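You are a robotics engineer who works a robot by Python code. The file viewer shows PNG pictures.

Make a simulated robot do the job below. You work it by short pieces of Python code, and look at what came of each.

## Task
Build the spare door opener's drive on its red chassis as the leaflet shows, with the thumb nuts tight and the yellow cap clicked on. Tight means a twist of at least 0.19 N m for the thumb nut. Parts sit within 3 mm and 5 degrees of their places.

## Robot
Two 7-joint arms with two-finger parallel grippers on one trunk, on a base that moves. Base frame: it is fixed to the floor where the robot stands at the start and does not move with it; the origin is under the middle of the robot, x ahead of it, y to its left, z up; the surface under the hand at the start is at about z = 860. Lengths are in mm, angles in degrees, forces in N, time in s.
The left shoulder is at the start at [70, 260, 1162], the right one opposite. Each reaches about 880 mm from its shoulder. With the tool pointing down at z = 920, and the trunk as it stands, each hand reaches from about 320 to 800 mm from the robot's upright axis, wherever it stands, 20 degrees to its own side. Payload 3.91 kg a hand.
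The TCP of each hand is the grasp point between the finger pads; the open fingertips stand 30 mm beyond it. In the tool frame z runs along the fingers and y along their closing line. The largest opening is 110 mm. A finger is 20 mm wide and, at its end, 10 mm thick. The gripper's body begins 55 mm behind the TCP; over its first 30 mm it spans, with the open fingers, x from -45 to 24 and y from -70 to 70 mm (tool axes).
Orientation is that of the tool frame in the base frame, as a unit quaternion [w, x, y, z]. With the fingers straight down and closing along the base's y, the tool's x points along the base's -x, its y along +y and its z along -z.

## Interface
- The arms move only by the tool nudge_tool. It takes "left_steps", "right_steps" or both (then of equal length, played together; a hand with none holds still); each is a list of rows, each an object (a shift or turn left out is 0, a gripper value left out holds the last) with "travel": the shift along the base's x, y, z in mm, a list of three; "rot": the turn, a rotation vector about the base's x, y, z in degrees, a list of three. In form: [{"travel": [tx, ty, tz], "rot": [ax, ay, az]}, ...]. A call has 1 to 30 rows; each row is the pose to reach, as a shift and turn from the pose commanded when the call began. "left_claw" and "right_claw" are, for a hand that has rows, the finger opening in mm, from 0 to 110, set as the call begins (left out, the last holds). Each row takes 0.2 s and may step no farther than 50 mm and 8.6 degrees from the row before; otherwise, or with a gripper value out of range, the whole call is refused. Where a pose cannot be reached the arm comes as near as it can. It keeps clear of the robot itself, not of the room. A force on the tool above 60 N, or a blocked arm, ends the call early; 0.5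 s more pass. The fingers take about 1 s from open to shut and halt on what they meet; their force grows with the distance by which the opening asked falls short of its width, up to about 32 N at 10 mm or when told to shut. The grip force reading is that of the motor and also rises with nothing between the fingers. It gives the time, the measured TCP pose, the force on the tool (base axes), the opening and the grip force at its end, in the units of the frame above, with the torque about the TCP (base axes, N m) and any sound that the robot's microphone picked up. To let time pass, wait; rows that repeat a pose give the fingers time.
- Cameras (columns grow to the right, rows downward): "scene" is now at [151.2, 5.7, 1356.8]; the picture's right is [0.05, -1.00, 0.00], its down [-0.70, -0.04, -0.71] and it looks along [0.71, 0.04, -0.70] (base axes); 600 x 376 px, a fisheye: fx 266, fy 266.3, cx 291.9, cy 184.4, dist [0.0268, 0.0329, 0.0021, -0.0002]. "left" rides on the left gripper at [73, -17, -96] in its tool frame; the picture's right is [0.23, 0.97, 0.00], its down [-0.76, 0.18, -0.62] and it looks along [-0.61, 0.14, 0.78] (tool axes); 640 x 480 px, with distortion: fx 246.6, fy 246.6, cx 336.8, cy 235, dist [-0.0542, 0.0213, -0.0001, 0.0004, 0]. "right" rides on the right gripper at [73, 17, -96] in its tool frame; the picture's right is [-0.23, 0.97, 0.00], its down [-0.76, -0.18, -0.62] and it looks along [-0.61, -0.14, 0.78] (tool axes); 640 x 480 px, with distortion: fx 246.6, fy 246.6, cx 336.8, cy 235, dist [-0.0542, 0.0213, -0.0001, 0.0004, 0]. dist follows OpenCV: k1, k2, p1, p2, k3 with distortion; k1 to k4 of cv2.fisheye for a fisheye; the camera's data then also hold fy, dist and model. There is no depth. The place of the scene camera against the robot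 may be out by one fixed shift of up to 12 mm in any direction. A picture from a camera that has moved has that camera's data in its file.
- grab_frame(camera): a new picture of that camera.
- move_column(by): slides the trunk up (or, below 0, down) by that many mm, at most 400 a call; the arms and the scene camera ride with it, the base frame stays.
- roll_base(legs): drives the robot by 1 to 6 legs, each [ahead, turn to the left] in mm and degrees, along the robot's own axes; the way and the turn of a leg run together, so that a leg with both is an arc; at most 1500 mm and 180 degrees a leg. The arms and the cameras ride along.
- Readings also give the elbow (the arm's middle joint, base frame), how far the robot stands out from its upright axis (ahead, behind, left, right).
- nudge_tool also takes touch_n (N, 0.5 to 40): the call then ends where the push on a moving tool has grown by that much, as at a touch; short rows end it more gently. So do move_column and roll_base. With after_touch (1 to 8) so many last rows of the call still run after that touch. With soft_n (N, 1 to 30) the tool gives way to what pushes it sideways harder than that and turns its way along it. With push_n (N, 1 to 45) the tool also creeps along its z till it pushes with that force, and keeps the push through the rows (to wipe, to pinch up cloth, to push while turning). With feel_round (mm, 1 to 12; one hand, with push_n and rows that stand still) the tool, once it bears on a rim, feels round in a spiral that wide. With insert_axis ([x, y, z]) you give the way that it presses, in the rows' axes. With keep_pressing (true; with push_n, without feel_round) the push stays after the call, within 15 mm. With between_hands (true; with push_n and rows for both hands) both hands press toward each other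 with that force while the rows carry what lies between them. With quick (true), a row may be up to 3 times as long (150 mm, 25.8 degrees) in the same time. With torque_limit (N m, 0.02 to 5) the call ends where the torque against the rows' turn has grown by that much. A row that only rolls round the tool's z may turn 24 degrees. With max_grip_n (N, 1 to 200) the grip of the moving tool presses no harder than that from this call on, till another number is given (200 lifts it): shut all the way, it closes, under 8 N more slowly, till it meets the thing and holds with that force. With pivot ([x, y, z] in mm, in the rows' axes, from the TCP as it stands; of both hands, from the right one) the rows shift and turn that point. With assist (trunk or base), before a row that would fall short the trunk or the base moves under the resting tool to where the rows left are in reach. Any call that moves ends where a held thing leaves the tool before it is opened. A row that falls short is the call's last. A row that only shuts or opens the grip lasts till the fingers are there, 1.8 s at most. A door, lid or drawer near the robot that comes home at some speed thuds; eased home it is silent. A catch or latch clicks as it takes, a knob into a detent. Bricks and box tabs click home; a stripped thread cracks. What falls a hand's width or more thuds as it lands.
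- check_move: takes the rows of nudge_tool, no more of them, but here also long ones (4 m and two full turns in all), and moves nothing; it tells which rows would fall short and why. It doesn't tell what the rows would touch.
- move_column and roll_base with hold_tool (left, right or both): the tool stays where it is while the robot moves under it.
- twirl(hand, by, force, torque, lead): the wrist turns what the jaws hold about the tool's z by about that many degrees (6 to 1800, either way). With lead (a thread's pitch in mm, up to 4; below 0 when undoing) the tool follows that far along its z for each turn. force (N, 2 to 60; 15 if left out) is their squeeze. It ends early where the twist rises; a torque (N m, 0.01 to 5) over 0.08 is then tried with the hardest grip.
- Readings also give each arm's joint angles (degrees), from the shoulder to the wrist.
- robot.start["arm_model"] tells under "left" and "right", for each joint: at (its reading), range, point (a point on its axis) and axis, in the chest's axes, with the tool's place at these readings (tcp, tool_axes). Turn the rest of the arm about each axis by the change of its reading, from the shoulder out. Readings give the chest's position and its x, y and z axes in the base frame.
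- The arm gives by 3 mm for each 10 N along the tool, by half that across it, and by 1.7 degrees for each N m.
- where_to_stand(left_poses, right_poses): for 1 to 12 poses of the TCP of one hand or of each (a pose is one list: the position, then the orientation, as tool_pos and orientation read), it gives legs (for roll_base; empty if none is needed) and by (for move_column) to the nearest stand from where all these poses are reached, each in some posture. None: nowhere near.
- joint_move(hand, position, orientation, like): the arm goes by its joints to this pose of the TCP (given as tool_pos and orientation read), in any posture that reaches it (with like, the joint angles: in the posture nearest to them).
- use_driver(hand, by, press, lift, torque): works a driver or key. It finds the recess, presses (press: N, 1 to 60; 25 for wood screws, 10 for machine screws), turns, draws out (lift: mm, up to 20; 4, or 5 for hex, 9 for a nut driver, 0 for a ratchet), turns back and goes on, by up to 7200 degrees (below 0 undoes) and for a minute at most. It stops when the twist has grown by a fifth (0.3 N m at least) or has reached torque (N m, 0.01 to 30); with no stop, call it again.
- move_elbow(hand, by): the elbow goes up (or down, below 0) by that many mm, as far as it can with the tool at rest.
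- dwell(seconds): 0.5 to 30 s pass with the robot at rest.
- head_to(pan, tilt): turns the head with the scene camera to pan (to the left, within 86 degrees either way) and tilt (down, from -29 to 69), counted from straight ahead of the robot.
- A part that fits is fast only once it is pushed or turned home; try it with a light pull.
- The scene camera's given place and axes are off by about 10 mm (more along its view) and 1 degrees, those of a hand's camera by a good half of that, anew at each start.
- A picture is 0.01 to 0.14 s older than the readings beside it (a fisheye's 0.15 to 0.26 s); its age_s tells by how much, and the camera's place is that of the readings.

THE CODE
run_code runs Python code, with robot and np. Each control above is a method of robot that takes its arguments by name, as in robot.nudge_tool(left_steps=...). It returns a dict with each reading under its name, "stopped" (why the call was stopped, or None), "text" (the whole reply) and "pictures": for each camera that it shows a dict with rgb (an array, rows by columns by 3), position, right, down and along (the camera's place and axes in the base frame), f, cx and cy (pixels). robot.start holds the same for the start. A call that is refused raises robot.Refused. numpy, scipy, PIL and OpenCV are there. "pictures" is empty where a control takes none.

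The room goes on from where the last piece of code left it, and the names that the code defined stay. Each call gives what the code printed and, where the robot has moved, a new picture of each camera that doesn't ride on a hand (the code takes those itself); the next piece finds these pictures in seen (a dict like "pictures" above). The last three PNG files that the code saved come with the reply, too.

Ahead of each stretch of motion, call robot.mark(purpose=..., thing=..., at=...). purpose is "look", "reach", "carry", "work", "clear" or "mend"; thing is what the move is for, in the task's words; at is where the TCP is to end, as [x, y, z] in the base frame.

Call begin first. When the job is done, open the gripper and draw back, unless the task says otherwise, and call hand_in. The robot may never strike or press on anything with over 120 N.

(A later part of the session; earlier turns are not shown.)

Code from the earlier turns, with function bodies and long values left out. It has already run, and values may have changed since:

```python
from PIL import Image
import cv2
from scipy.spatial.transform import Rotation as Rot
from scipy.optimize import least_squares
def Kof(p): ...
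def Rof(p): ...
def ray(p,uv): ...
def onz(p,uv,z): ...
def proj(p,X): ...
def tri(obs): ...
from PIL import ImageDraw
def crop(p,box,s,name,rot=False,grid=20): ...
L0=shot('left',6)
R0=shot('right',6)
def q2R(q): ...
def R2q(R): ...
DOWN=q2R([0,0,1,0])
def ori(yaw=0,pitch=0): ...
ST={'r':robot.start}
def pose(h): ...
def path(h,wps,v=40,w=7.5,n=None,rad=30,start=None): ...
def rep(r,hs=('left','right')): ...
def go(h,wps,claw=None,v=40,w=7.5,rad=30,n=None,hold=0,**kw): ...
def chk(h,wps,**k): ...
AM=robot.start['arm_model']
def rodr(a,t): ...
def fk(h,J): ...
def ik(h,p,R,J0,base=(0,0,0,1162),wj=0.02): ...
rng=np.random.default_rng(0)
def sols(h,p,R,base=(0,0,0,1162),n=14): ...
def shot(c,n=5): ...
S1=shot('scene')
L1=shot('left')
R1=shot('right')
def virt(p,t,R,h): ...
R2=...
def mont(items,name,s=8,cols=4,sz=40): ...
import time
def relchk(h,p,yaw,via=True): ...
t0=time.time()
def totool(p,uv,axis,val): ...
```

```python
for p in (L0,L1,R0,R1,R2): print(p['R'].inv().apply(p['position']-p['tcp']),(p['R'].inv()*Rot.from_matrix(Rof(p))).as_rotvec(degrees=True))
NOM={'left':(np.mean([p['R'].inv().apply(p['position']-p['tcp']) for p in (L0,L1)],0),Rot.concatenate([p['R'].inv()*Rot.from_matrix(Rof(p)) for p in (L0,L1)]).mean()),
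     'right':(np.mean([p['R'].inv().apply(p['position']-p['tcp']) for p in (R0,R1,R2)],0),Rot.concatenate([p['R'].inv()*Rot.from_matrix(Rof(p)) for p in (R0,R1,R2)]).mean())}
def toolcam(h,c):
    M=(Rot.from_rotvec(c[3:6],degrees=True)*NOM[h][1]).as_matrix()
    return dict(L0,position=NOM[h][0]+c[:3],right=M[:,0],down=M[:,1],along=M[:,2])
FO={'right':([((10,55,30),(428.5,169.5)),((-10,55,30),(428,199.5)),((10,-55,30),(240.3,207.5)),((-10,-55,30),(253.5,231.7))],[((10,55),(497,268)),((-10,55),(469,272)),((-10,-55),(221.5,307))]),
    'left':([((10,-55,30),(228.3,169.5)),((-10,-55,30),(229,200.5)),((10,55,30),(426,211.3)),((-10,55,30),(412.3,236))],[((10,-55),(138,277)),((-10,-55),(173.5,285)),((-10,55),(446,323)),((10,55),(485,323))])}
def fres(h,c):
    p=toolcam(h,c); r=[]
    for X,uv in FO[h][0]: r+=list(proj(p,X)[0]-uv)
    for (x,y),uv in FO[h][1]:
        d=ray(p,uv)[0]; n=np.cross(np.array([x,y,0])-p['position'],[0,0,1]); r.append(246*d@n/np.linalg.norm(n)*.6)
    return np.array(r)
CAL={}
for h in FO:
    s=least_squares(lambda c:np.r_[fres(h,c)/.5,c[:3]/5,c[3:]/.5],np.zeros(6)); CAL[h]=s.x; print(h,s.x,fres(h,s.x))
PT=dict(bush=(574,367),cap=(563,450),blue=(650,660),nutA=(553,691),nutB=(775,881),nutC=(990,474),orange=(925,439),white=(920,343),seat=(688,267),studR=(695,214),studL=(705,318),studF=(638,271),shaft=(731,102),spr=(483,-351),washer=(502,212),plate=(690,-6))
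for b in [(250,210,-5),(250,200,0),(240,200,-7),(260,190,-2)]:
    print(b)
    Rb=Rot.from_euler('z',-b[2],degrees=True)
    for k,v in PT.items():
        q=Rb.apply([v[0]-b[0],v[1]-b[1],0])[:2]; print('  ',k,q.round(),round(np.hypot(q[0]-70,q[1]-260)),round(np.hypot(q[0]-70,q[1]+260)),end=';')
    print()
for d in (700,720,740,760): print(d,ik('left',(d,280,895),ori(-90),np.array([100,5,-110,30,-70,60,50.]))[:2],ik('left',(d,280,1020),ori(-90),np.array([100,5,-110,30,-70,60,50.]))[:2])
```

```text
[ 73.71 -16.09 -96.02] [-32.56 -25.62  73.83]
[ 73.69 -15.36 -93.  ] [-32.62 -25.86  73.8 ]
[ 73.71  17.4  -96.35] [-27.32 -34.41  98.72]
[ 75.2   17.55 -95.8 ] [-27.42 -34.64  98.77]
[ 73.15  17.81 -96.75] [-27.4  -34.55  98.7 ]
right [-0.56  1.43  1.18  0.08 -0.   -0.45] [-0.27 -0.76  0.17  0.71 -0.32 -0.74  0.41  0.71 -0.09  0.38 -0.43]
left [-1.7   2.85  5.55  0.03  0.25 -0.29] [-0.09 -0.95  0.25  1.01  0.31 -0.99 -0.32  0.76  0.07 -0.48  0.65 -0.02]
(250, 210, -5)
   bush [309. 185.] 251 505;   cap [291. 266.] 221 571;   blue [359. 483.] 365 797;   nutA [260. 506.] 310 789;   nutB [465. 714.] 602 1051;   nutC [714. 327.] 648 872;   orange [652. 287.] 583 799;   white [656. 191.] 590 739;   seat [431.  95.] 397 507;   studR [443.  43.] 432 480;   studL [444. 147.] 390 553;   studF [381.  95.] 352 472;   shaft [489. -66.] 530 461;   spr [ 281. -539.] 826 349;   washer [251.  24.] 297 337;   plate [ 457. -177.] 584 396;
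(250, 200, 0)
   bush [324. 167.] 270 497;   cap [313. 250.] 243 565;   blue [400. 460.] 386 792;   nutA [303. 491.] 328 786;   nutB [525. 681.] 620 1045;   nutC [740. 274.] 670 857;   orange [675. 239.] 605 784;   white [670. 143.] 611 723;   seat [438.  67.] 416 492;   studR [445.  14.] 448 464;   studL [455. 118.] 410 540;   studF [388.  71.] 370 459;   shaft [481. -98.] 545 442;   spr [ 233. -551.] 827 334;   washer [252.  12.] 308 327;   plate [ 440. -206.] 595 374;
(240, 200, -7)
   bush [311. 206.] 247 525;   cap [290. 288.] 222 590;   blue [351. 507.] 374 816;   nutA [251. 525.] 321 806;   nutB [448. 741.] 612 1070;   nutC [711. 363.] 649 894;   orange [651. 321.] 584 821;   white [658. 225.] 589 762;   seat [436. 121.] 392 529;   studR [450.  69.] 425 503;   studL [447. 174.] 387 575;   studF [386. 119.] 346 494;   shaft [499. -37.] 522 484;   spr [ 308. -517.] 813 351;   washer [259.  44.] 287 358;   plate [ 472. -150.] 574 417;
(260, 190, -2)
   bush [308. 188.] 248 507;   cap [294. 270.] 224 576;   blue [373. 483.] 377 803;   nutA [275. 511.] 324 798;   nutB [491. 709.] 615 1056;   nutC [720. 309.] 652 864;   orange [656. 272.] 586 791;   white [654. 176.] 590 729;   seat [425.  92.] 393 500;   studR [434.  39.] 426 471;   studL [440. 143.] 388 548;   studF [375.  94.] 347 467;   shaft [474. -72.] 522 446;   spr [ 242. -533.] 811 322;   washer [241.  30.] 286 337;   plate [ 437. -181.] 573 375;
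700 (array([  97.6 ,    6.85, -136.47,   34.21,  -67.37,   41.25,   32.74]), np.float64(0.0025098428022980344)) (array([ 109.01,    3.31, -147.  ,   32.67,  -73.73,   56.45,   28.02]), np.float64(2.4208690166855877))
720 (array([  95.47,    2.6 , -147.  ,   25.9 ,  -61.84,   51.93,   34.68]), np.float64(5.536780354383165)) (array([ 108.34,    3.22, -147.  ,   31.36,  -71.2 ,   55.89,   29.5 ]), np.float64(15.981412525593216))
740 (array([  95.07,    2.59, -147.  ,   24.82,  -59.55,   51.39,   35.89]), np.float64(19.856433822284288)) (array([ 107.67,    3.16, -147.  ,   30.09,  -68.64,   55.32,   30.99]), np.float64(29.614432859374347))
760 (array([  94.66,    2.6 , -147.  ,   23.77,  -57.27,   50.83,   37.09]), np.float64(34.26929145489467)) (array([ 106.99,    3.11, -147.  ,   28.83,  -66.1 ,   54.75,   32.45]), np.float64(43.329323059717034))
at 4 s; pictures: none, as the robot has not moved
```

```python
def feas(h,p,base,mg=4):
    Rb=Rot.from_euler('z',base[2],degrees=True); pc=Rb.inv().apply(np.array(p,float)-[base[0],base[1],base[3]])
    rg=np.array(AM[h]['range'])[:6]+[mg,-mg]; rg[1,0]=-12
    best=None
    for J0 in ([100,10,-120,60,-60,40.],[120,50,-120,125,-50,10.]):
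        J0=np.array(J0)
        def f(J):
            t,M,_=fk(h,np.r_[J,0]); return np.r_[t-pc,300*(M[:,2]-[0,0,-1]),.01*(J-J0)]
        s=least_squares(f,J0,bounds=(rg[:,0],rg[:,1]),max_nfev=40); e=np.linalg.norm(s.fun[:6])
        if best is None or e<best[0]: best=(e,s.x)
        if e<.5: break
    return best
LP=['bush','cap','nutA','nutB','nutC','white','studR'];RP=['spr','washer','seat','plate']
t0=time.time()
for b in [(270,210,-3),(270,210,-8),(280,200,-4)]:
  for zc in (1220,1280,1340):
    out=[]
    for h,L in (('left',LP),('right',RP)):
        for k in L:
            e=[feas(h,(*PT[k],z),(*b,zc))[0] for z in (892,1050 if k in('seat','studR','plate','bush') else 950)]
            if max(e)>.5: out.append((k,np.round(e).tolist()))
    print(b,zc,out)
print(time.time()-t0)
```

```text
(270, 210, -3) 1220 [('bush', [21.0, 50.0]), ('cap', [46.0, 67.0]), ('nutA', [0.0, 43.0]), ('washer', [22.0, 21.0]), ('seat', [1.0, 0.0])]
(270, 210, -3) 1280 [('bush', [0.0, 48.0]), ('cap', [14.0, 45.0]), ('nutC', [7.0, 1.0]), ('washer', [18.0, 22.0]), ('seat', [1.0, 0.0])]
(270, 210, -3) 1340 [('bush', [0.0, 35.0]), ('cap', [0.0, 12.0]), ('nutC', [18.0, 7.0]), ('washer', [8.0, 18.0]), ('seat', [1.0, 0.0])]
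(270, 210, -8) 1220 [('bush', [39.0, 70.0]), ('cap', [62.0, 85.0]), ('spr', [0.0, 38.0]), ('washer', [33.0, 32.0]), ('seat', [27.0, 21.0])]
(270, 210, -8) 1280 [('bush', [8.0, 68.0]), ('cap', [28.0, 61.0]), ('washer', [28.0, 33.0]), ('seat', [27.0, 24.0])]
(270, 210, -8) 1340 [('bush', [0.0, 54.0]), ('cap', [0.0, 27.0]), ('nutC', [1.0, 0.0]), ('washer', [17.0, 27.0]), ('seat', [26.0, 26.0])]
(280, 200, -4) 1220 [('bush', [35.0, 65.0]), ('cap', [57.0, 79.0]), ('nutA', [0.0, 61.0]), ('washer', [34.0, 33.0]), ('seat', [13.0, 6.0])]
(280, 200, -4) 1280 [('bush', [4.0, 63.0]), ('cap', [23.0, 56.0]), ('washer', [29.0, 34.0]), ('seat', [13.0, 10.0])]
(280, 200, -4) 1340 [('bush', [0.0, 49.0]), ('cap', [0.0, 22.0]), ('nutC', [8.0, 0.0]), ('washer', [18.0, 29.0]), ('seat', [12.0, 12.0])]
9.004214525222778
at 4 s; pictures: none, as the robot has not moved
```

```python
def rv(a,t,v):
    a=np.array(a)/np.linalg.norm(a); c=np.cos(t)[:,None]; s=np.sin(t)[:,None]
    return v*c+np.cross(a,v)*s+a*(v@a)[:,None]*(1-c)
m=AM['left']; occ=np.zeros((100,150,60),bool); t0=time.time()
for it in range(16):
    N=1000000; Jr=np.c_[rng.uniform(30,166,N),rng.uniform(-12,89,N),rng.uniform(-144,-40,N),rng.uniform(5,141,N)]
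    dJ=np.radians(Jr-m['at'][:4]); Wp=np.tile(m['point'][5],(N,1)).astype(float)
    for i in (3,2,1,0): Wp=rv(m['axis'][i],dJ[:,i],Wp-m['point'][i])+m['point'][i]
    k=(Wp[:,0]>100)&(Wp[:,2]<150)&(Wp[:,2]>-400); Wp=Wp[k]; dJ=dJ[k]
    up=np.tile([0,0,1.],(len(Wp),1))
    for i in range(4): up=rv(m['axis'][i],-dJ[:,i],up)
    a5=np.array(m['axis'][4]); a6=np.array(m['axis'][5]); sg=np.sign(np.cross(a5,[0,0,1])@a6)
    n=sg*np.cross(a5,up); j5=np.degrees(np.arctan2(np.cross(a6,n)@a5,n@a6))+m['at'][4]; j5=(j5+180)%360-180
    T=Wp[np.abs(j5)<81]-[0,0,190]; I=np.round((T-[0,-400,-590])/10).astype(int); occ[I[:,0],I[:,1],I[:,2]]=True
from scipy import ndimage as ndi
occ=ndi.binary_closing(occ,iterations=2); SD=10*(ndi.distance_transform_edt(occ)-ndi.distance_transform_edt(~occ)); print(time.time()-t0)
def marg(h,k,z,B):
    a=np.radians(B[:,2]); dx=PT[k][0]-B[:,0]; dy=PT[k][1]-B[:,1]
    x=dx*np.cos(a)+dy*np.sin(a); y=(-dx*np.sin(a)+dy*np.cos(a))*(1 if h=='left' else -1)
    return ndi.map_coordinates(SD,[x/10,(y+400)/10,(z-B[:,3]+590)/10],order=1,mode='nearest')-10
B=np.array(np.meshgrid(np.arange(160,300,10),np.arange(0,520,20),np.arange(-25,36,2.5),np.arange(1160,1420,40))).reshape(4,-1).T
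def mm(h,k,zs=(892,960)): return np.min([marg(h,k,z,B) for z in zs],0)
seat={h:mm(h,'seat',(910,1050)) for h in('left','right')}
ok={k:{h:np.minimum(mm(h,k),seat[h]) for h in seat} for k in PT}
def best(keys,n=8):
    sc=np.min([np.maximum(ok[k]['left'],ok[k]['right']) for k in keys],0)
    for i in np.argsort(-sc)[:n]: print(B[i],sc[i].round(),{k:(round(ok[k]['left'][i]),round(ok[k]['right'][i])) for k in keys})
    return sc
best(['bush','shaft','blue','orange','white','washer','plate'],5);print()
best(['nutA','nutB','nutC','spr','cap'],5);print()
best(['bush','shaft','blue','orange','white','washer','plate','nutA','nutB','spr','cap'],5);print()
best(['shaft','blue','orange','white','washer','plate','nutA','nutB','nutC','spr'],5);
```

```text
12.232411623001099
[ 290.  360.  -20. 1400.] 30.0 {'bush': (49, -53), 'shaft': (-32, 33), 'blue': (31, -327), 'orange': (58, -234), 'white': (30, -166), 'washer': (-32, 33), 'plate': (-134, 33)}
[ 290.   340.   -17.5 1400. ] 28.0 {'bush': (45, -60), 'shaft': (-31, 32), 'blue': (40, -325), 'orange': (53, -231), 'white': (28, -161), 'washer': (-31, 32), 'plate': (-133, 32)}
[ 280.   320.   -12.5 1360. ] 27.0 {'bush': (29, -61), 'shaft': (-41, 43), 'blue': (37, -323), 'orange': (50, -211), 'white': (27, -137), 'washer': (-38, 32), 'plate': (-146, 43)}
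[ 280.   380.   -22.5 1400. ] 27.0 {'bush': (57, -45), 'shaft': (-36, 31), 'blue': (28, -327), 'orange': (54, -245), 'white': (27, -179), 'washer': (-25, 31), 'plate': (-136, 31)}
[ 270.   340.   -17.5 1360. ] 26.0 {'bush': (28, -65), 'shaft': (-26, 26), 'blue': (28, -328), 'orange': (55, -238), 'white': (33, -167), 'washer': (-25, 26), 'plate': (-129, 26)}

[ 270.   360.   -22.5 1400. ] 2.0 {'nutA': (2, -351), 'nutB': (10, -322), 'nutC': (4, -336), 'spr': (-313, 13), 'cap': (3, -140)}
[ 290.   340.   -17.5 1400. ] 1.0 {'nutA': (2, -349), 'nutB': (32, -318), 'nutC': (7, -299), 'spr': (-310, 32), 'cap': (1, -138)}
[ 290.  320.  -15. 1400.] 0.0 {'nutA': (10, -346), 'nutB': (49, -314), 'nutC': (2, -296), 'spr': (-310, 31), 'cap': (0, -144)}
[ 280.  340.  -20. 1400.] 0.0 {'nutA': (6, -350), 'nutB': (18, -321), 'nutC': (5, -325), 'spr': (-310, 12), 'cap': (0, -148)}
[ 290.   320.   -17.5 1400. ] 0.0 {'nutA': (11, -350), 'nutB': (29, -319), 'nutC': (8, -314), 'spr': (-310, 14), 'cap': (0, -157)}

[ 270.  320.  -15. 1400.] 12.0 {'bush': (50, -59), 'shaft': (-32, 26), 'blue': (62, -321), 'orange': (30, -240), 'white': (12, -171), 'washer': (-9, 26), 'plate': (-131, 26), 'nutA': (19, -341), 'nutB': (61, -311), 'spr': (-310, 26), 'cap': (12, -138)}
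[ 260.  340.  -20. 1400.] 10.0 {'bush': (50, -63), 'shaft': (-20, 13), 'blue': (55, -323), 'orange': (36, -269), 'white': (14, -201), 'washer': (7, 13), 'plate': (-115, 13), 'nutA': (12, -347), 'nutB': (32, -318), 'spr': (-311, 13), 'cap': (10, -144)}
[ 260.   320.   -17.5 1400. ] 10.0 {'bush': (47, -69), 'shaft': (-16, 11), 'blue': (62, -322), 'orange': (32, -265), 'white': (11, -196), 'washer': (9, 11), 'plate': (-113, 11), 'nutA': (20, -343), 'nutB': (48, -314), 'spr': (-310, 11), 'cap': (10, -150)}
[ 270.   340.   -17.5 1400. ] 9.0 {'bush': (52, -54), 'shaft': (-32, 27), 'blue': (52, -322), 'orange': (36, -243), 'white': (14, -176), 'washer': (-21, 27), 'plate': (-132, 27), 'nutA': (9, -344), 'nutB': (46, -314), 'spr': (-310, 27), 'cap': (9, -133)}
[ 270.   300.   -12.5 1400. ] 9.0 {'bush': (49, -64), 'shaft': (-30, 24), 'blue': (62, -319), 'orange': (23, -238), 'white': (9, -167), 'washer': (-4, 24), 'plate': (-129, 24), 'nutA': (29, -338), 'nutB': (49, -310), 'spr': (-311, 24), 'cap': (13, -144)}

[ 290.   320.   -17.5 1400. ] 8.0 {'shaft': (-10, 14), 'blue': (45, -326), 'orange': (56, -247), 'white': (37, -174), 'washer': (-21, 14), 'plate': (-114, 14), 'nutA': (11, -350), 'nutB': (29, -319), 'nutC': (8, -314), 'spr': (-310, 14)}
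[ 280.  340.  -20. 1400.] 5.0 {'shaft': (-10, 12), 'blue': (42, -326), 'orange': (53, -256), 'white': (32, -186), 'washer': (-9, 12), 'plate': (-115, 12), 'nutA': (6, -350), 'nutB': (18, -321), 'nutC': (5, -325), 'spr': (-310, 12)}
[ 290.  340.  -20. 1400.] 3.0 {'shaft': (-6, 16), 'blue': (37, -328), 'orange': (60, -250), 'white': (40, -178), 'washer': (-21, 16), 'plate': (-115, 16), 'nutA': (3, -352), 'nutB': (13, -322), 'nutC': (13, -318), 'spr': (-310, 16)}
[ 290.  320.  -20. 1400.] 2.0 {'shaft': (13, 2), 'blue': (42, -330), 'orange': (62, -266), 'white': (46, -190), 'washer': (-7, 2), 'plate': (-96, 2), 'nutA': (11, -353), 'nutB': (8, -322), 'nutC': (17, -333), 'spr': (-310, 2)}
[ 290.  280.  -10. 1360.] 2.0 {'shaft': (-21, 25), 'blue': (51, -322), 'orange': (56, -218), 'white': (36, -140), 'washer': (-34, 8), 'plate': (-123, 25), 'nutA': (3, -349), 'nutB': (57, -310), 'nutC': (2, -283), 'spr': (-320, 5)}
at 4 s; pictures: none, as the robot has not moved
```

```python
robot.mark(purpose='reach',thing='red chassis',at=[820,41,1345])
r=rep(robot.move_column(by=235))
r=rep(robot.head_to(pan=0,tilt=67)); print(r['robot x, y, heading'],r['chest position'],r['stands out'])
S2=shot('scene'); print(S2['position']); crop(S2,(0,0,600,376),2,'a.png',grid=50)
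```

```text
t 7.3 stopped: None
left [ 658.2  407.8 1383. ] ypr [ 0.34  0.   -0.11] F [-0.2, 0.5, -0.7] T [0.0, 0.02, -0.03] w 110.1 gf 0.0 J [-24.3, 146.7, 24.5, 101.5, -63.3, 45.5, 138.0]
right [ 820.8   42.  1341.2] ypr [  5.18 -41.    -0.1 ] F [0.0, 0.4, 0.2] T [0.01, -0.01, 0.02] w 110.0 gf 0.0 J [136.0, -13.8, -134.5, 85.5, -41.6, 7.6, -172.7]
t 8.6 stopped: None
left [ 657.3  407.4 1383.3] ypr [0.34 0.   0.  ] F [-0.3, -0.6, -0.2] T [0.0, 0.0, 0.01] w 110.1 gf 0.0 J [-24.3, 146.7, 24.5, 101.5, -63.3, 45.6, 137.9]
right [ 821.1   42.1 1341.8] ypr [  5.18 -41.    -0.1 ] F [0.5, -0.6, 0.2] T [0.03, -0.01, 0.0] w 110.0 gf 0.1 J [136.1, -13.7, -134.5, 85.4, -41.6, 7.7, -172.7]
[179.3, 3.9, 0.2] [180.6, 0.2, 1397.3] [673.0, 284.0, 538.0, 329.0]
[ 298.4    1.4 1557.3]
at 9 s; pictures: scene, a.png
```

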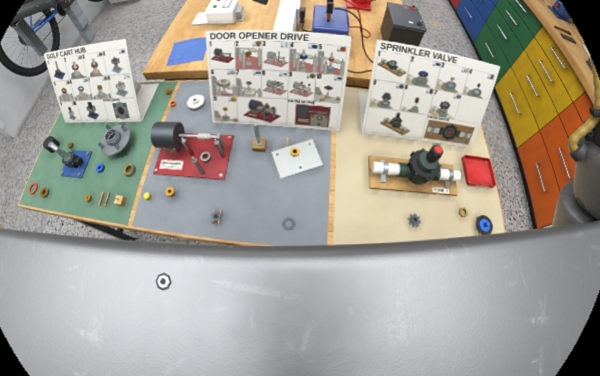

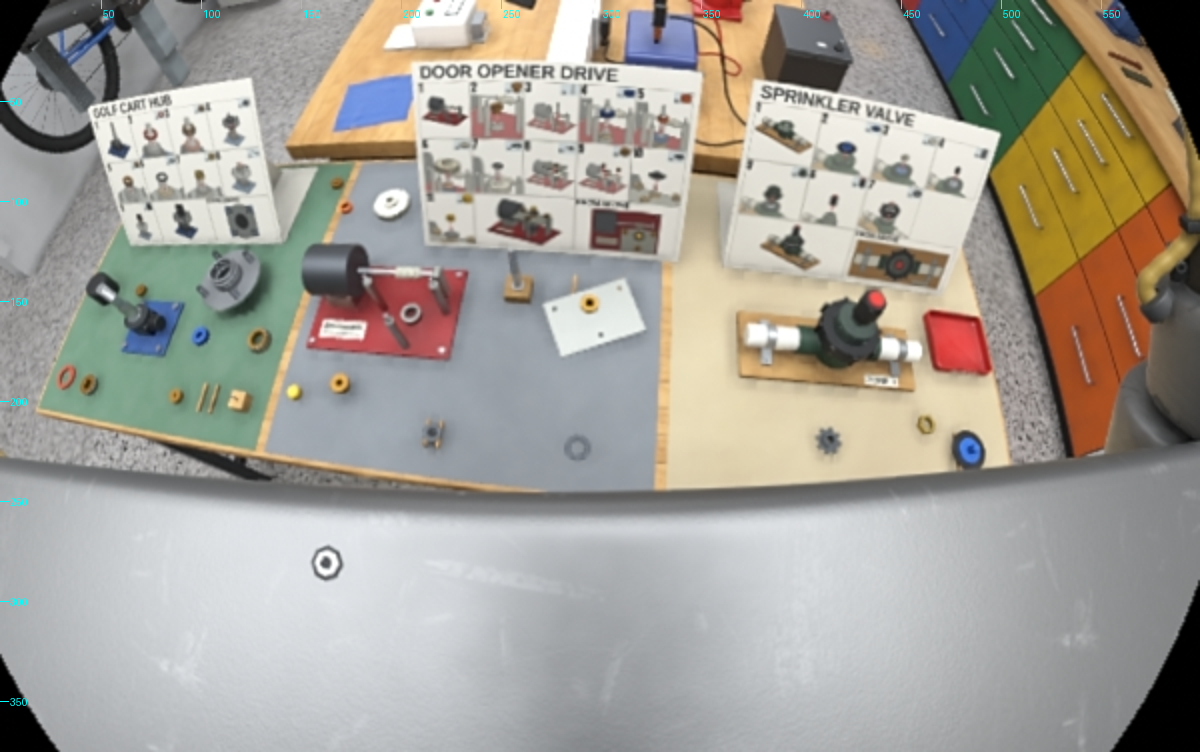

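```python
L2=shot('left')
robot.mark(purpose='reach',thing='red chassis',at=[865,566,1383])
r=rep(robot.roll_base(legs=[[0,71.5],[341,0],[0,-89.3]])); print(r['robot x, y, heading'],r['chest position'],r['chest axes'])
S3=shot('scene');L3=shot('left');crop(S3,(0,0,600,270),2,'a.png',grid=50);crop(L2,(100,60,600,330),3,'b.png',grid=50)
```

```text
t 18.1 stopped: None
left [ 849.9  586.5 1383.9] ypr [-16.44   0.     0.  ] F [0.4, -0.1, 0.1] T [0.02, -0.02, -0.03] w 110.1 gf 0.0 J [-24.2, 146.7, 24.5, 101.5, -63.3, 45.6, 137.9]
right [ 900.1  190.  1342.6] ypr [-11.7  -40.86  -0.18] F [-0.3, 0.6, -0.6] T [0.0, 0.0, -0.02] w 110.0 gf 0.0 J [136.0, -13.7, -134.4, 85.3, -41.7, 7.8, -172.8]
[278.1, 331.9, -16.4] [274.0, 335.3, 1395.9] [[0.9588, -0.284, 0.0], [0.284, 0.9588, -0.0007], [0.0002, 0.0007, 1.0]]
at 18 s; pictures: scene, a.png, b.png
```

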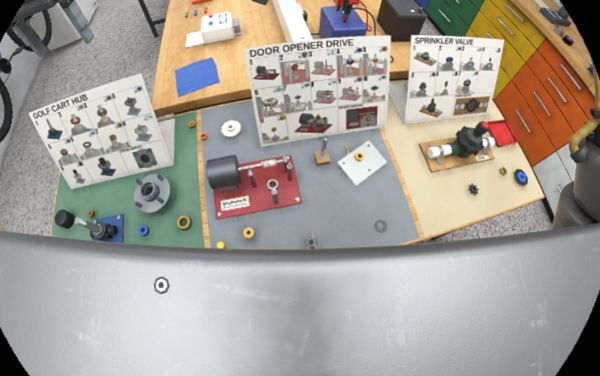

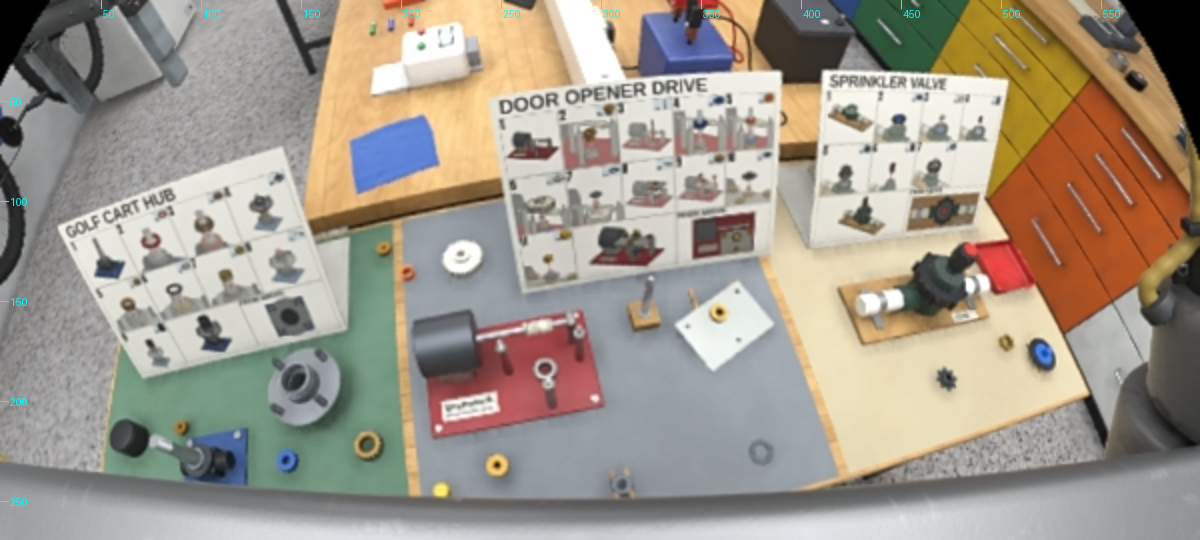

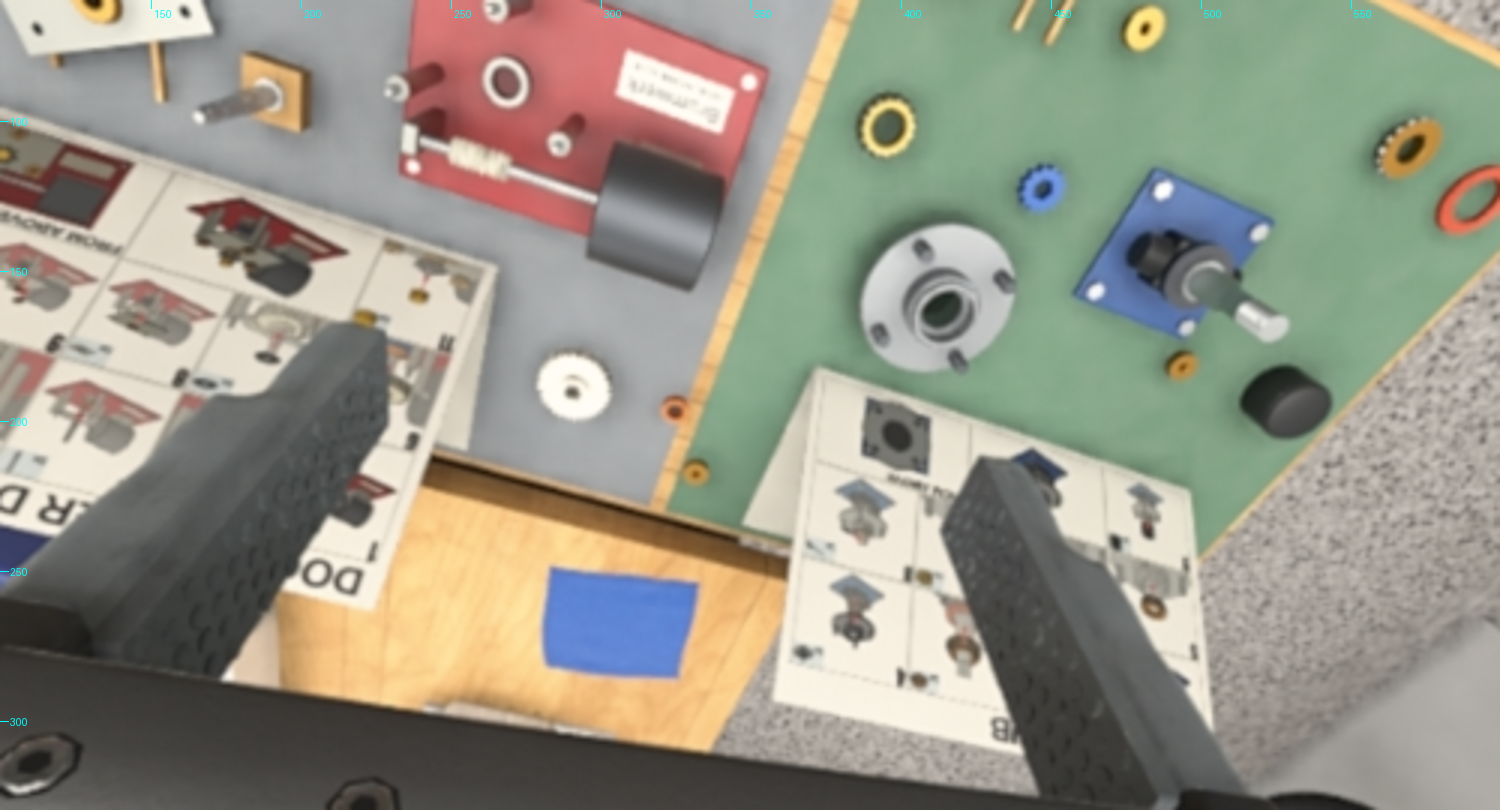

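```python
BASE=np.array([277.0,333.0,-16.45,1396.])
def fkb(h,J):
    t,M,_=fk(h,J); Rb=Rot.from_euler('z',BASE[2],degrees=True); return Rb.apply(t)+BASE[[0,1,3]],Rb*Rot.from_matrix(M)
for h in('left','right'): print(fkb(h,ST['r'][h+'_joint angles'])[0])
def cc(p,c=None):
    h=p['cam']
    if h=='scene': return p
    k=toolcam(h,CAL[h] if c is None else c); R=p['R']
    return dict(p,position=p['tcp']+R.apply(k['position']),right=R.apply(k['right']),down=R.apply(k['down']),along=R.apply(k['along']))
def ctri(o): return tri([(cc(p),uv) for p,uv in o])
OBS=dict(bush=[(L0,(298,170)),(L1,(318,26))],cap=[(L0,(352,171.5)),(L1,(389.5,36))],blue=[(L2,(447,122)),(L1,(500.5,161))],nutA=[(L0,(488.5,198)),(L1,(566.5,83)),(L2,(481,69))],nutB=[(L0,(500.5,291)),(L1,(553.5,236)),(L2,(493.7,181.7))],nutC=[(R1,(586,243)),(L1,(330,277.5)),(L2,(331.5,217))],orange=[(R1,(580,221)),(L1,(320,254)),(L2,(324.5,196.5))],white=[(R1,(533,232.3)),(L1,(272.3,248)),(L2,(290.3,190.3))],seat=[(L0,(233.5,218)),(L1,(230,111)),(R1,(517,111.5)),(L2,(268,87))],studF=[(L1,(204,77)),(R0,(536,218))],studL=[(L1,(250,152)),(R1,(603,132.5)),(R0,(555,247))],studR=[(L1,(154,123.5)),(R1,(508,144))],shaft=[(R1,(414.5,194.3)),(L1,(44.5,136)),(L2,(166,98.5))])
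for n,o in OBS.items(): print(n,*ctri(o))
for h,ks in (('left',['bush','seat','blue','orange','white','nutA','nutB','nutC','cap']),('right',['shaft','seat','washer','plate','spr'])):
    for k in ks:
        e,J=feas(h,(*PT[k],900),BASE,1); R=fkb(h,np.r_[J,0])[1]; print(h,k,round(e),J.round(),'yaw at j7=0',(R*DOWN.inv()).as_euler('ZYX',degrees=True)[0].round())
crop(L1,(160,20,380,230),5,'a.png',grid=10);crop(R1,(440,30,640,190),6,'b.png',grid=10)
```

```text
[ 851.22  584.82 1384.49]
[ 902.45  187.63 1342.83]
bush [573.71 369.91 882.66] [array([0.2, 0. ]), array([-0.3, -0.1])]
cap [562.11 453.05 870.65] [array([0.3, 0.1]), array([-0.4, -0.1])]
blue [661.84 672.93 879.4 ] [array([-0.1,  0.2]), array([ 0.2, -0.2])]
nutA [550.8  692.12 875.5 ] [array([0.5, 0.3]), array([-0.9, -0.2]), array([0., 0.])]
nutB [768.23 877.39 871.83] [array([0.1, 0.5]), array([-0.4, -0.9]), array([0.2, 0.2])]
nutC [985.71 477.42 870.88] [array([0.4, 0.7]), array([-0., -1.]), array([0. , 0.2])]
orange [922.76 442.95 870.31] [array([0.2, 1.1]), array([ 0.3, -0.9]), array([ 0. , -0.1])]
white [918.83 348.9  883.06] [array([0.1, 0.5]), array([ 0.2, -0.5]), array([-0.1, -0. ])]
seat [688.16 271.14 880.49] [array([ 0.5, -0.7]), array([-0.5, -0.4]), array([0.5, 1.3]), array([-0.2, -0.1])]
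studF [638.52 274.92 959.28] [array([ 1. , -1.5]), array([-0.6,  1.1])]
studL [704.13 321.5  959.99] [array([ 0.4, -1.2]), array([-0.9,  1. ]), array([0.4, 0.4])]
studR [695.56 217.95 960.75] [array([ 0.1, -1.3]), array([-0. ,  1.2])]
shaft [733.72 106.68 970.35] [array([0.3, 0.4]), array([ 0.7, -0.7]), array([-0.4,  0.1])]
left bush 0 [  76.    3. -134.  120.  -55.  -34.] yaw at j7=0 142.0
left seat 0 [  81.   -1. -130.   94.  -50.  -12.] yaw at j7=0 160.0
left blue 0 [  75.   66. -135.  121.  -37.  -32.] yaw at j7=0 -148.0
left orange 0 [  81.   20. -131.   62.  -47.   11.] yaw at j7=0 -156.0
left white 0 [  79.    7. -131.   51.  -49.   16.] yaw at j7=0 -161.0
left nutA 0 [  67.   74. -142.  129.  -21.  -43.] yaw at j7=0 -134.0
left nutB 0 [  79.   75. -136.   78.  -34.    7.] yaw at j7=0 -114.0
left nutC 0 [  75.   14. -131.   32.  -50.   26.] yaw at j7=0 -139.0
left cap 0 [  72.   16. -137.  129.  -56.  -45.] yaw at j7=0 147.0
right shaft 0 [  82.    3. -130.   80.  -48.   -1.] yaw at j7=0 152.0
right seat 0 [  73.  -12. -117.   76.  -63.  -11.] yaw at j7=0 163.0
right washer 0 [  75.  -10. -134.  116.  -58.  -31.] yaw at j7=0 -164.0
right plate 0 [  83.   19. -132.   89.  -46.   -6.] yaw at j7=0 144.0
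right spr 0 [  82.   66. -135.   81.  -38.    4.] yaw at j7=0 92.0
at 18 s; pictures: a.png, b.png
```

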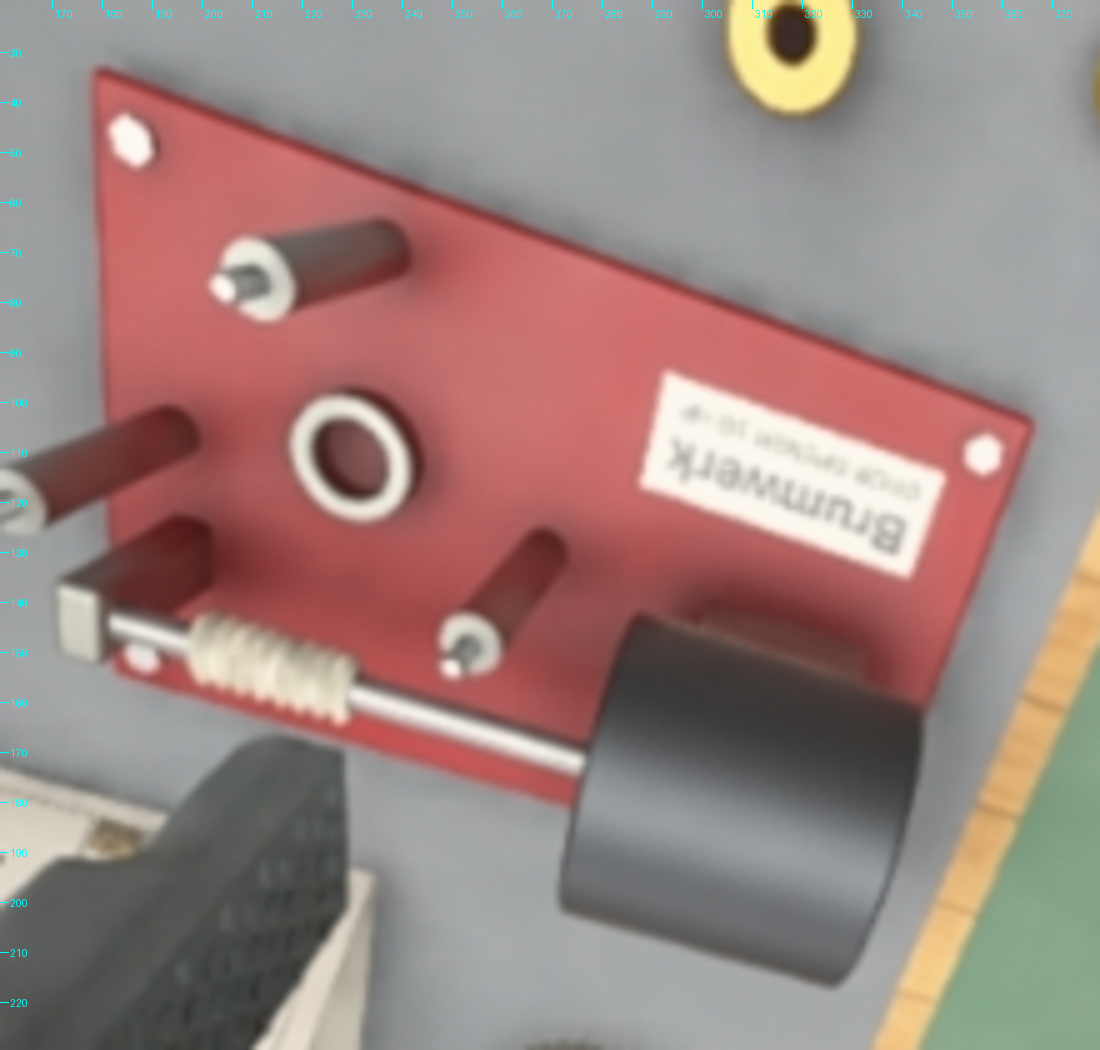

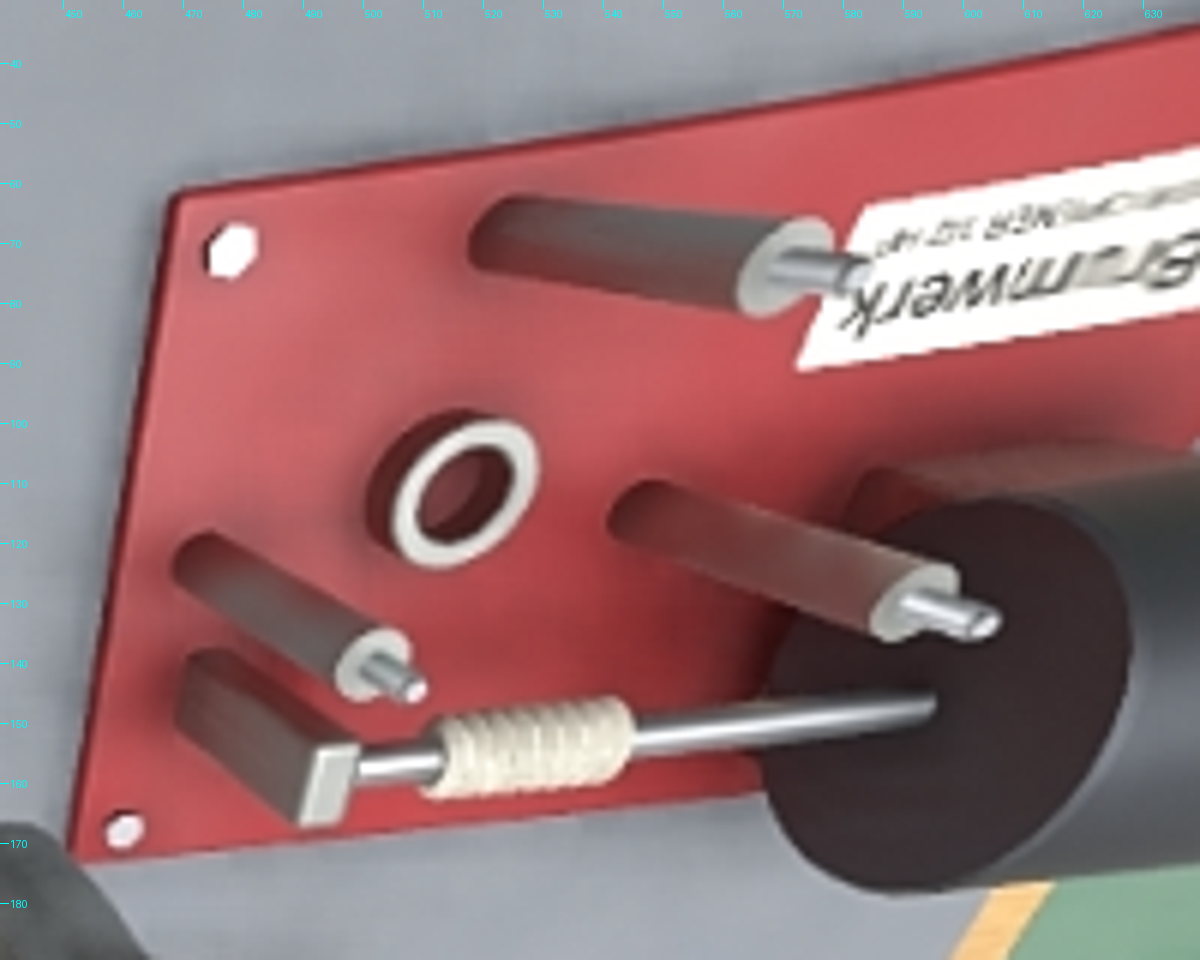

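```python
t=[670,385,1095]
e,J=feas('left',t,BASE,6); J,e2,_=ik('left',t,ori(15),np.r_[J,-130],BASE); print(e,e2,J)
robot.mark(purpose='reach',thing='bronze bush',at=[574,370,905])
try:
    r=rep(robot.joint_move(hand='left',position=t,orientation=R2q(ori(15)),like=[float(x) for x in J]))
    L4=shot('left'); crop(L4,(0,0,640,340),2,'a.png',grid=50)
except robot.Refused as ex: print('refused',ex)
```

```text
0.003062470703219362 0.0003941097102337464 [ 104.93   18.4  -120.77  135.11  -61.51   -7.36 -127.59]
t 23.6 stopped: None
left [ 669.8  385.6 1095.6] ypr [15.17 -0.02  0.11] F [-0.4, 0.7, 0.0] T [-0.04, -0.02, 0.03] w 110.1 gf 0.0 J [103.7, 19.4, -118.4, 134.7, -64.0, -6.7, -127.9]
right [ 900.3  189.2 1342.2] ypr [-11.7  -40.86  -0.18] F [0.1, 0.3, 0.2] T [0.01, -0.01, -0.02] w 110.0 gf 0.0 J [136.1, -13.7, -134.4, 85.2, -41.7, 7.9, -172.8]
at 24 s; pictures: scene, a.png
```

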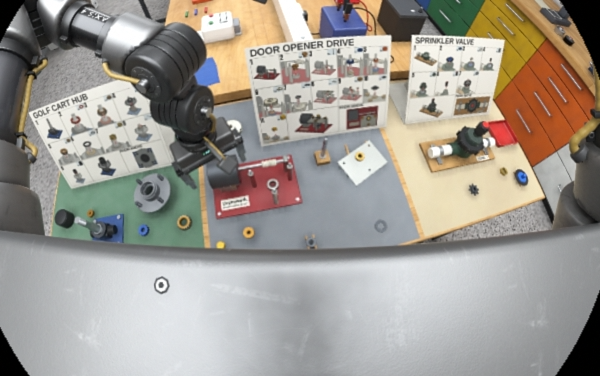

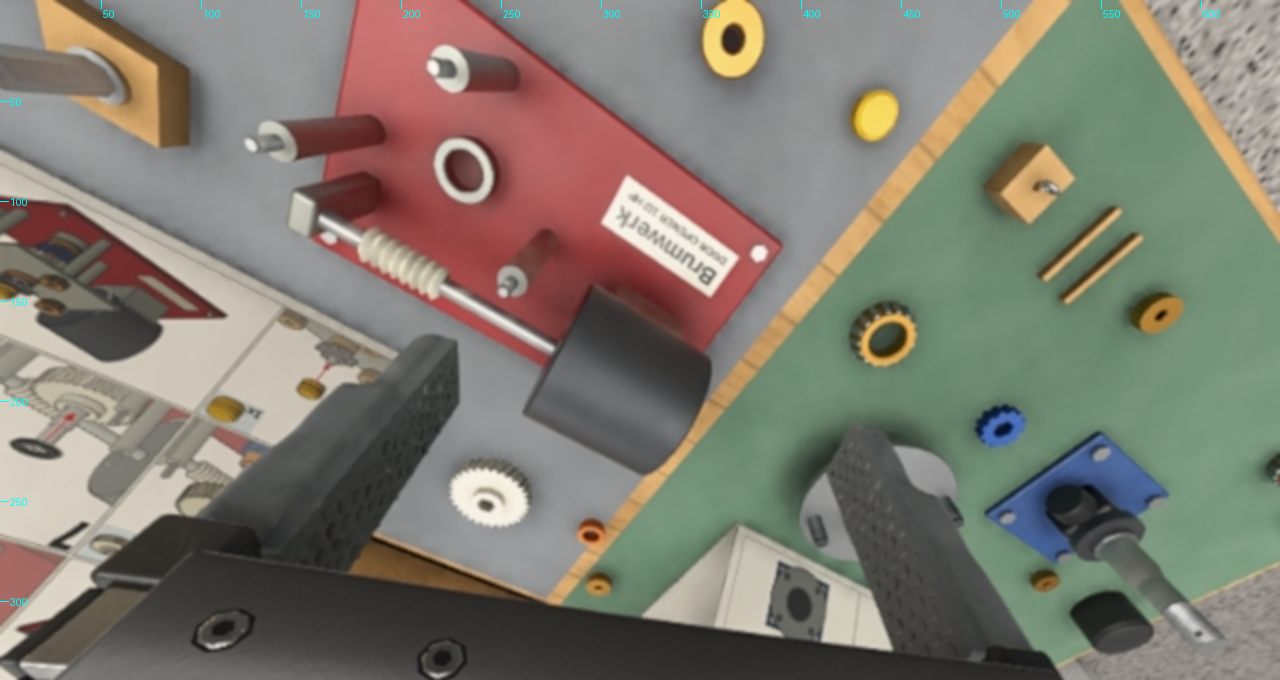

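```python
CMD={'left':(np.array([670,385,1095.]),ori(15)),'right':pose('right')}
def rows_for(h,wps,**k): return path(h,wps,start=CMD[h],**k)
def endpose(h,wps):
    R=CMD[h][1]
    for p,q in wps: R=q if q is not None else R
    return np.array(wps[-1][0],float),R
def sync(h,target,r,force=False):
    p,R=pose(h); d=p-target[0]; a=np.degrees((R*target[1].inv()).magnitude())
    if force or r['stopped'] or np.linalg.norm(d)>3.5 or a>1.5:
        CMD[h]=(p,R if a>.8 else target[1]); print(h,'resync, off by',d,round(a,1))
    else: CMD[h]=target
def go(h,wps,claw=None,v=40,w=7.5,rad=30,n=None,hold=0,**kw):
    rows=rows_for(h,wps,v=v,w=w,n=n,rad=rad); rows+=[rows[-1]]*hold
    a={h+'_steps':rows}
    txt=robot.check_move(**a)['text']
    if 'every row' not in txt and not kw.pop('anyway',False): raise RuntimeError(txt)
    kw.pop('anyway',None)
    if claw is not None: a[h+'_claw']=claw
    r=rep(robot.nudge_tool(**a,**kw),(h,)); sync(h,endpose(h,wps),r,'push_n' in kw); return r
def go2(lw,rw,lc=None,rc=None,v=40,w=8,rad=30,dry=False,ld=0,rd=0,**kw):
    a=rows_for('left',lw,v=v,w=w,rad=rad); b=rows_for('right',rw,v=v,w=w,rad=rad); z={'travel':[0,0,0],'rot':[0,0,0]}
    a=[z]*ld+a; b=[z]*rd+b
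    n=max(len(a),len(b)); a+=[a[-1]]*(n-len(a)); b+=[b[-1]]*(n-len(b))
    txt=robot.check_move(left_steps=a,right_steps=b)['text']
    if dry: print(n,txt); return
    if 'every row' not in txt: raise RuntimeError(txt)
    if lc is not None: kw['left_claw']=lc
    if rc is not None: kw['right_claw']=rc
    r=rep(robot.nudge_tool(left_steps=a,right_steps=b,**kw)); sync('left',endpose('left',lw),r); sync('right',endpose('right',rw),r); return r
def chk(h,wps,**k): rows=rows_for(h,wps,**k); print(len(rows),robot.check_move(**{h+'_steps':rows})['text'])
def ortho(p,c,half=25,W=500,marks=(),circles=(),gain=False):
    q=cc(p); s=np.linspace(half,-half,W); X,Y=np.meshgrid(c[0]+s,c[1]+s,indexing='ij')
    uv=proj(q,np.c_[X.ravel(),Y.ravel(),np.full(X.size,c[2])]).astype(np.float32)
    a=cv2.remap(p['rgb'],uv[:,0].reshape(W,W),uv[:,1].reshape(W,W),cv2.INTER_CUBIC)
    if gain: lo,hi=np.percentile(a,[1,99]); a=np.clip((a-lo)/(hi-lo)*255,0,255).astype(np.uint8)
    im=Image.fromarray(a); d=ImageDraw.Draw(im); k=(W-1)/2/half
    f=lambda x,y:((c[1]+half-y)*k,(c[0]+half-x)*k); st=5 if half<30 else 10 if half<70 else 20
    for x in range(int(np.ceil((c[0]-half)/st))*st,int(c[0]+half),st): yy=f(x,0)[1]; d.line([0,yy,6,yy],fill='cyan'); d.text((8,yy-5),str(x),fill='cyan')
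    for y in range(int(np.ceil((c[1]-half)/st))*st,int(c[1]+half),st): xx=f(0,y)[0]; d.line([xx,0,xx,6],fill='cyan'); d.text((xx-8,8),str(y),fill='cyan')
    for x,y in marks: u,v=f(x,y); d.line([u-4,v,u+4,v],fill='magenta'); d.line([u,v-4,u,v+4],fill='magenta')
    for x,y,r in circles:
        for t in np.linspace(0,2*np.pi,48): u,v=f(x+r*np.cos(t),y+r*np.sin(t)); d.ellipse([u-1,v-1,u+1,v+1],fill='lime')
    return im
def tile(ims,name,cols=3):
    W,H=ims[0].size; M=Image.new('RGB',(W*min(cols,len(ims)),H*((len(ims)+cols-1)//cols)))
    for i,im in enumerate(ims): M.paste(im,((i%cols)*W,(i//cols)*H))
    M.save(name)
def samp(p,uv):
    return np.stack([ndi.map_coordinates(p['rgb'][:,:,k].astype(float),[uv[:,1],uv[:,0]],order=1,mode='nearest') for k in range(3)],1)
def fitc(p,c,r,win=2.5,arc=None,fixr=False,its=3):
    q=cc(p); c=np.array(c,float); T=np.radians(np.arange(0,360,5.) if arc is None else np.concatenate([np.arange(a,b,4.) for a,b in arc]))
    for it in range(its):
        rr=r+np.linspace(-win,win,41); X=np.stack([c[0]+np.outer(np.cos(T),rr),c[1]+np.outer(np.sin(T),rr),np.full((len(T),41),c[2])],-1)
        I=samp(p,proj(q,X.reshape(-1,3))).reshape(len(T),41,3); g=np.linalg.norm(ndi.gaussian_filter1d(I,.35/(win/20),axis=1,order=1,mode='nearest'),axis=2)
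        j=g.argmax(1); E=X[np.arange(len(T)),j,:2]; wt=np.sqrt(g.max(1)/g.max())*((j>1)&(j<39))
        s=least_squares(lambda a:np.r_[wt*(np.hypot(E[:,0]-a[0],E[:,1]-a[1])-(r if fixr else a[2])),1e-3*(a[2]-r)],[c[0],c[1],r],loss='cauchy',f_scale=.25)
        c[:2]=s.x[:2]; r=s.x[2]; win=max(1.2,win*.6)
    return np.r_[c,r,np.median(np.abs(s.fun))]
print(fitc(L4,(574,370,882),15),fitc(L1,(574,370,882),15),fitc(L0,(574,370,882),15))
go('left',[((590,372,1020),None),((574,370,950),None)],claw=50)
L5=shot('left'); crop(L5,(0,0,640,340),2,'a.png',grid=50)
f=fitc(L5,(574,370,882),15);print(f)
tile([ortho(L5,(574,370,882),circles=[f[[0,1,3]]]),ortho(L4,(688,271,880)),ortho(L5,(688,271,880))],'b.png')
```

```text
[572.8  370.17 882.    14.12   0.09] [574.   370.03 882.    14.15   0.11] [573.22 369.27 882.    14.17   0.13]
t 25.1 stopped: None
left [571.4 370.9 950.5] ypr [14.82  0.08  0.24] F [0.1, -0.3, 0.0] T [-0.04, -0.01, -0.01] w 50.6 gf 0.2 J [79.7, 4.2, -128.2, 128.7, -64.3, -31.5, -118.1]
left joints allow a turn about the tool's z of : [50.0, -290.0]
[570.52 369.86 882.    14.     0.07]
at 25 s; pictures: scene, a.png, b.png
```

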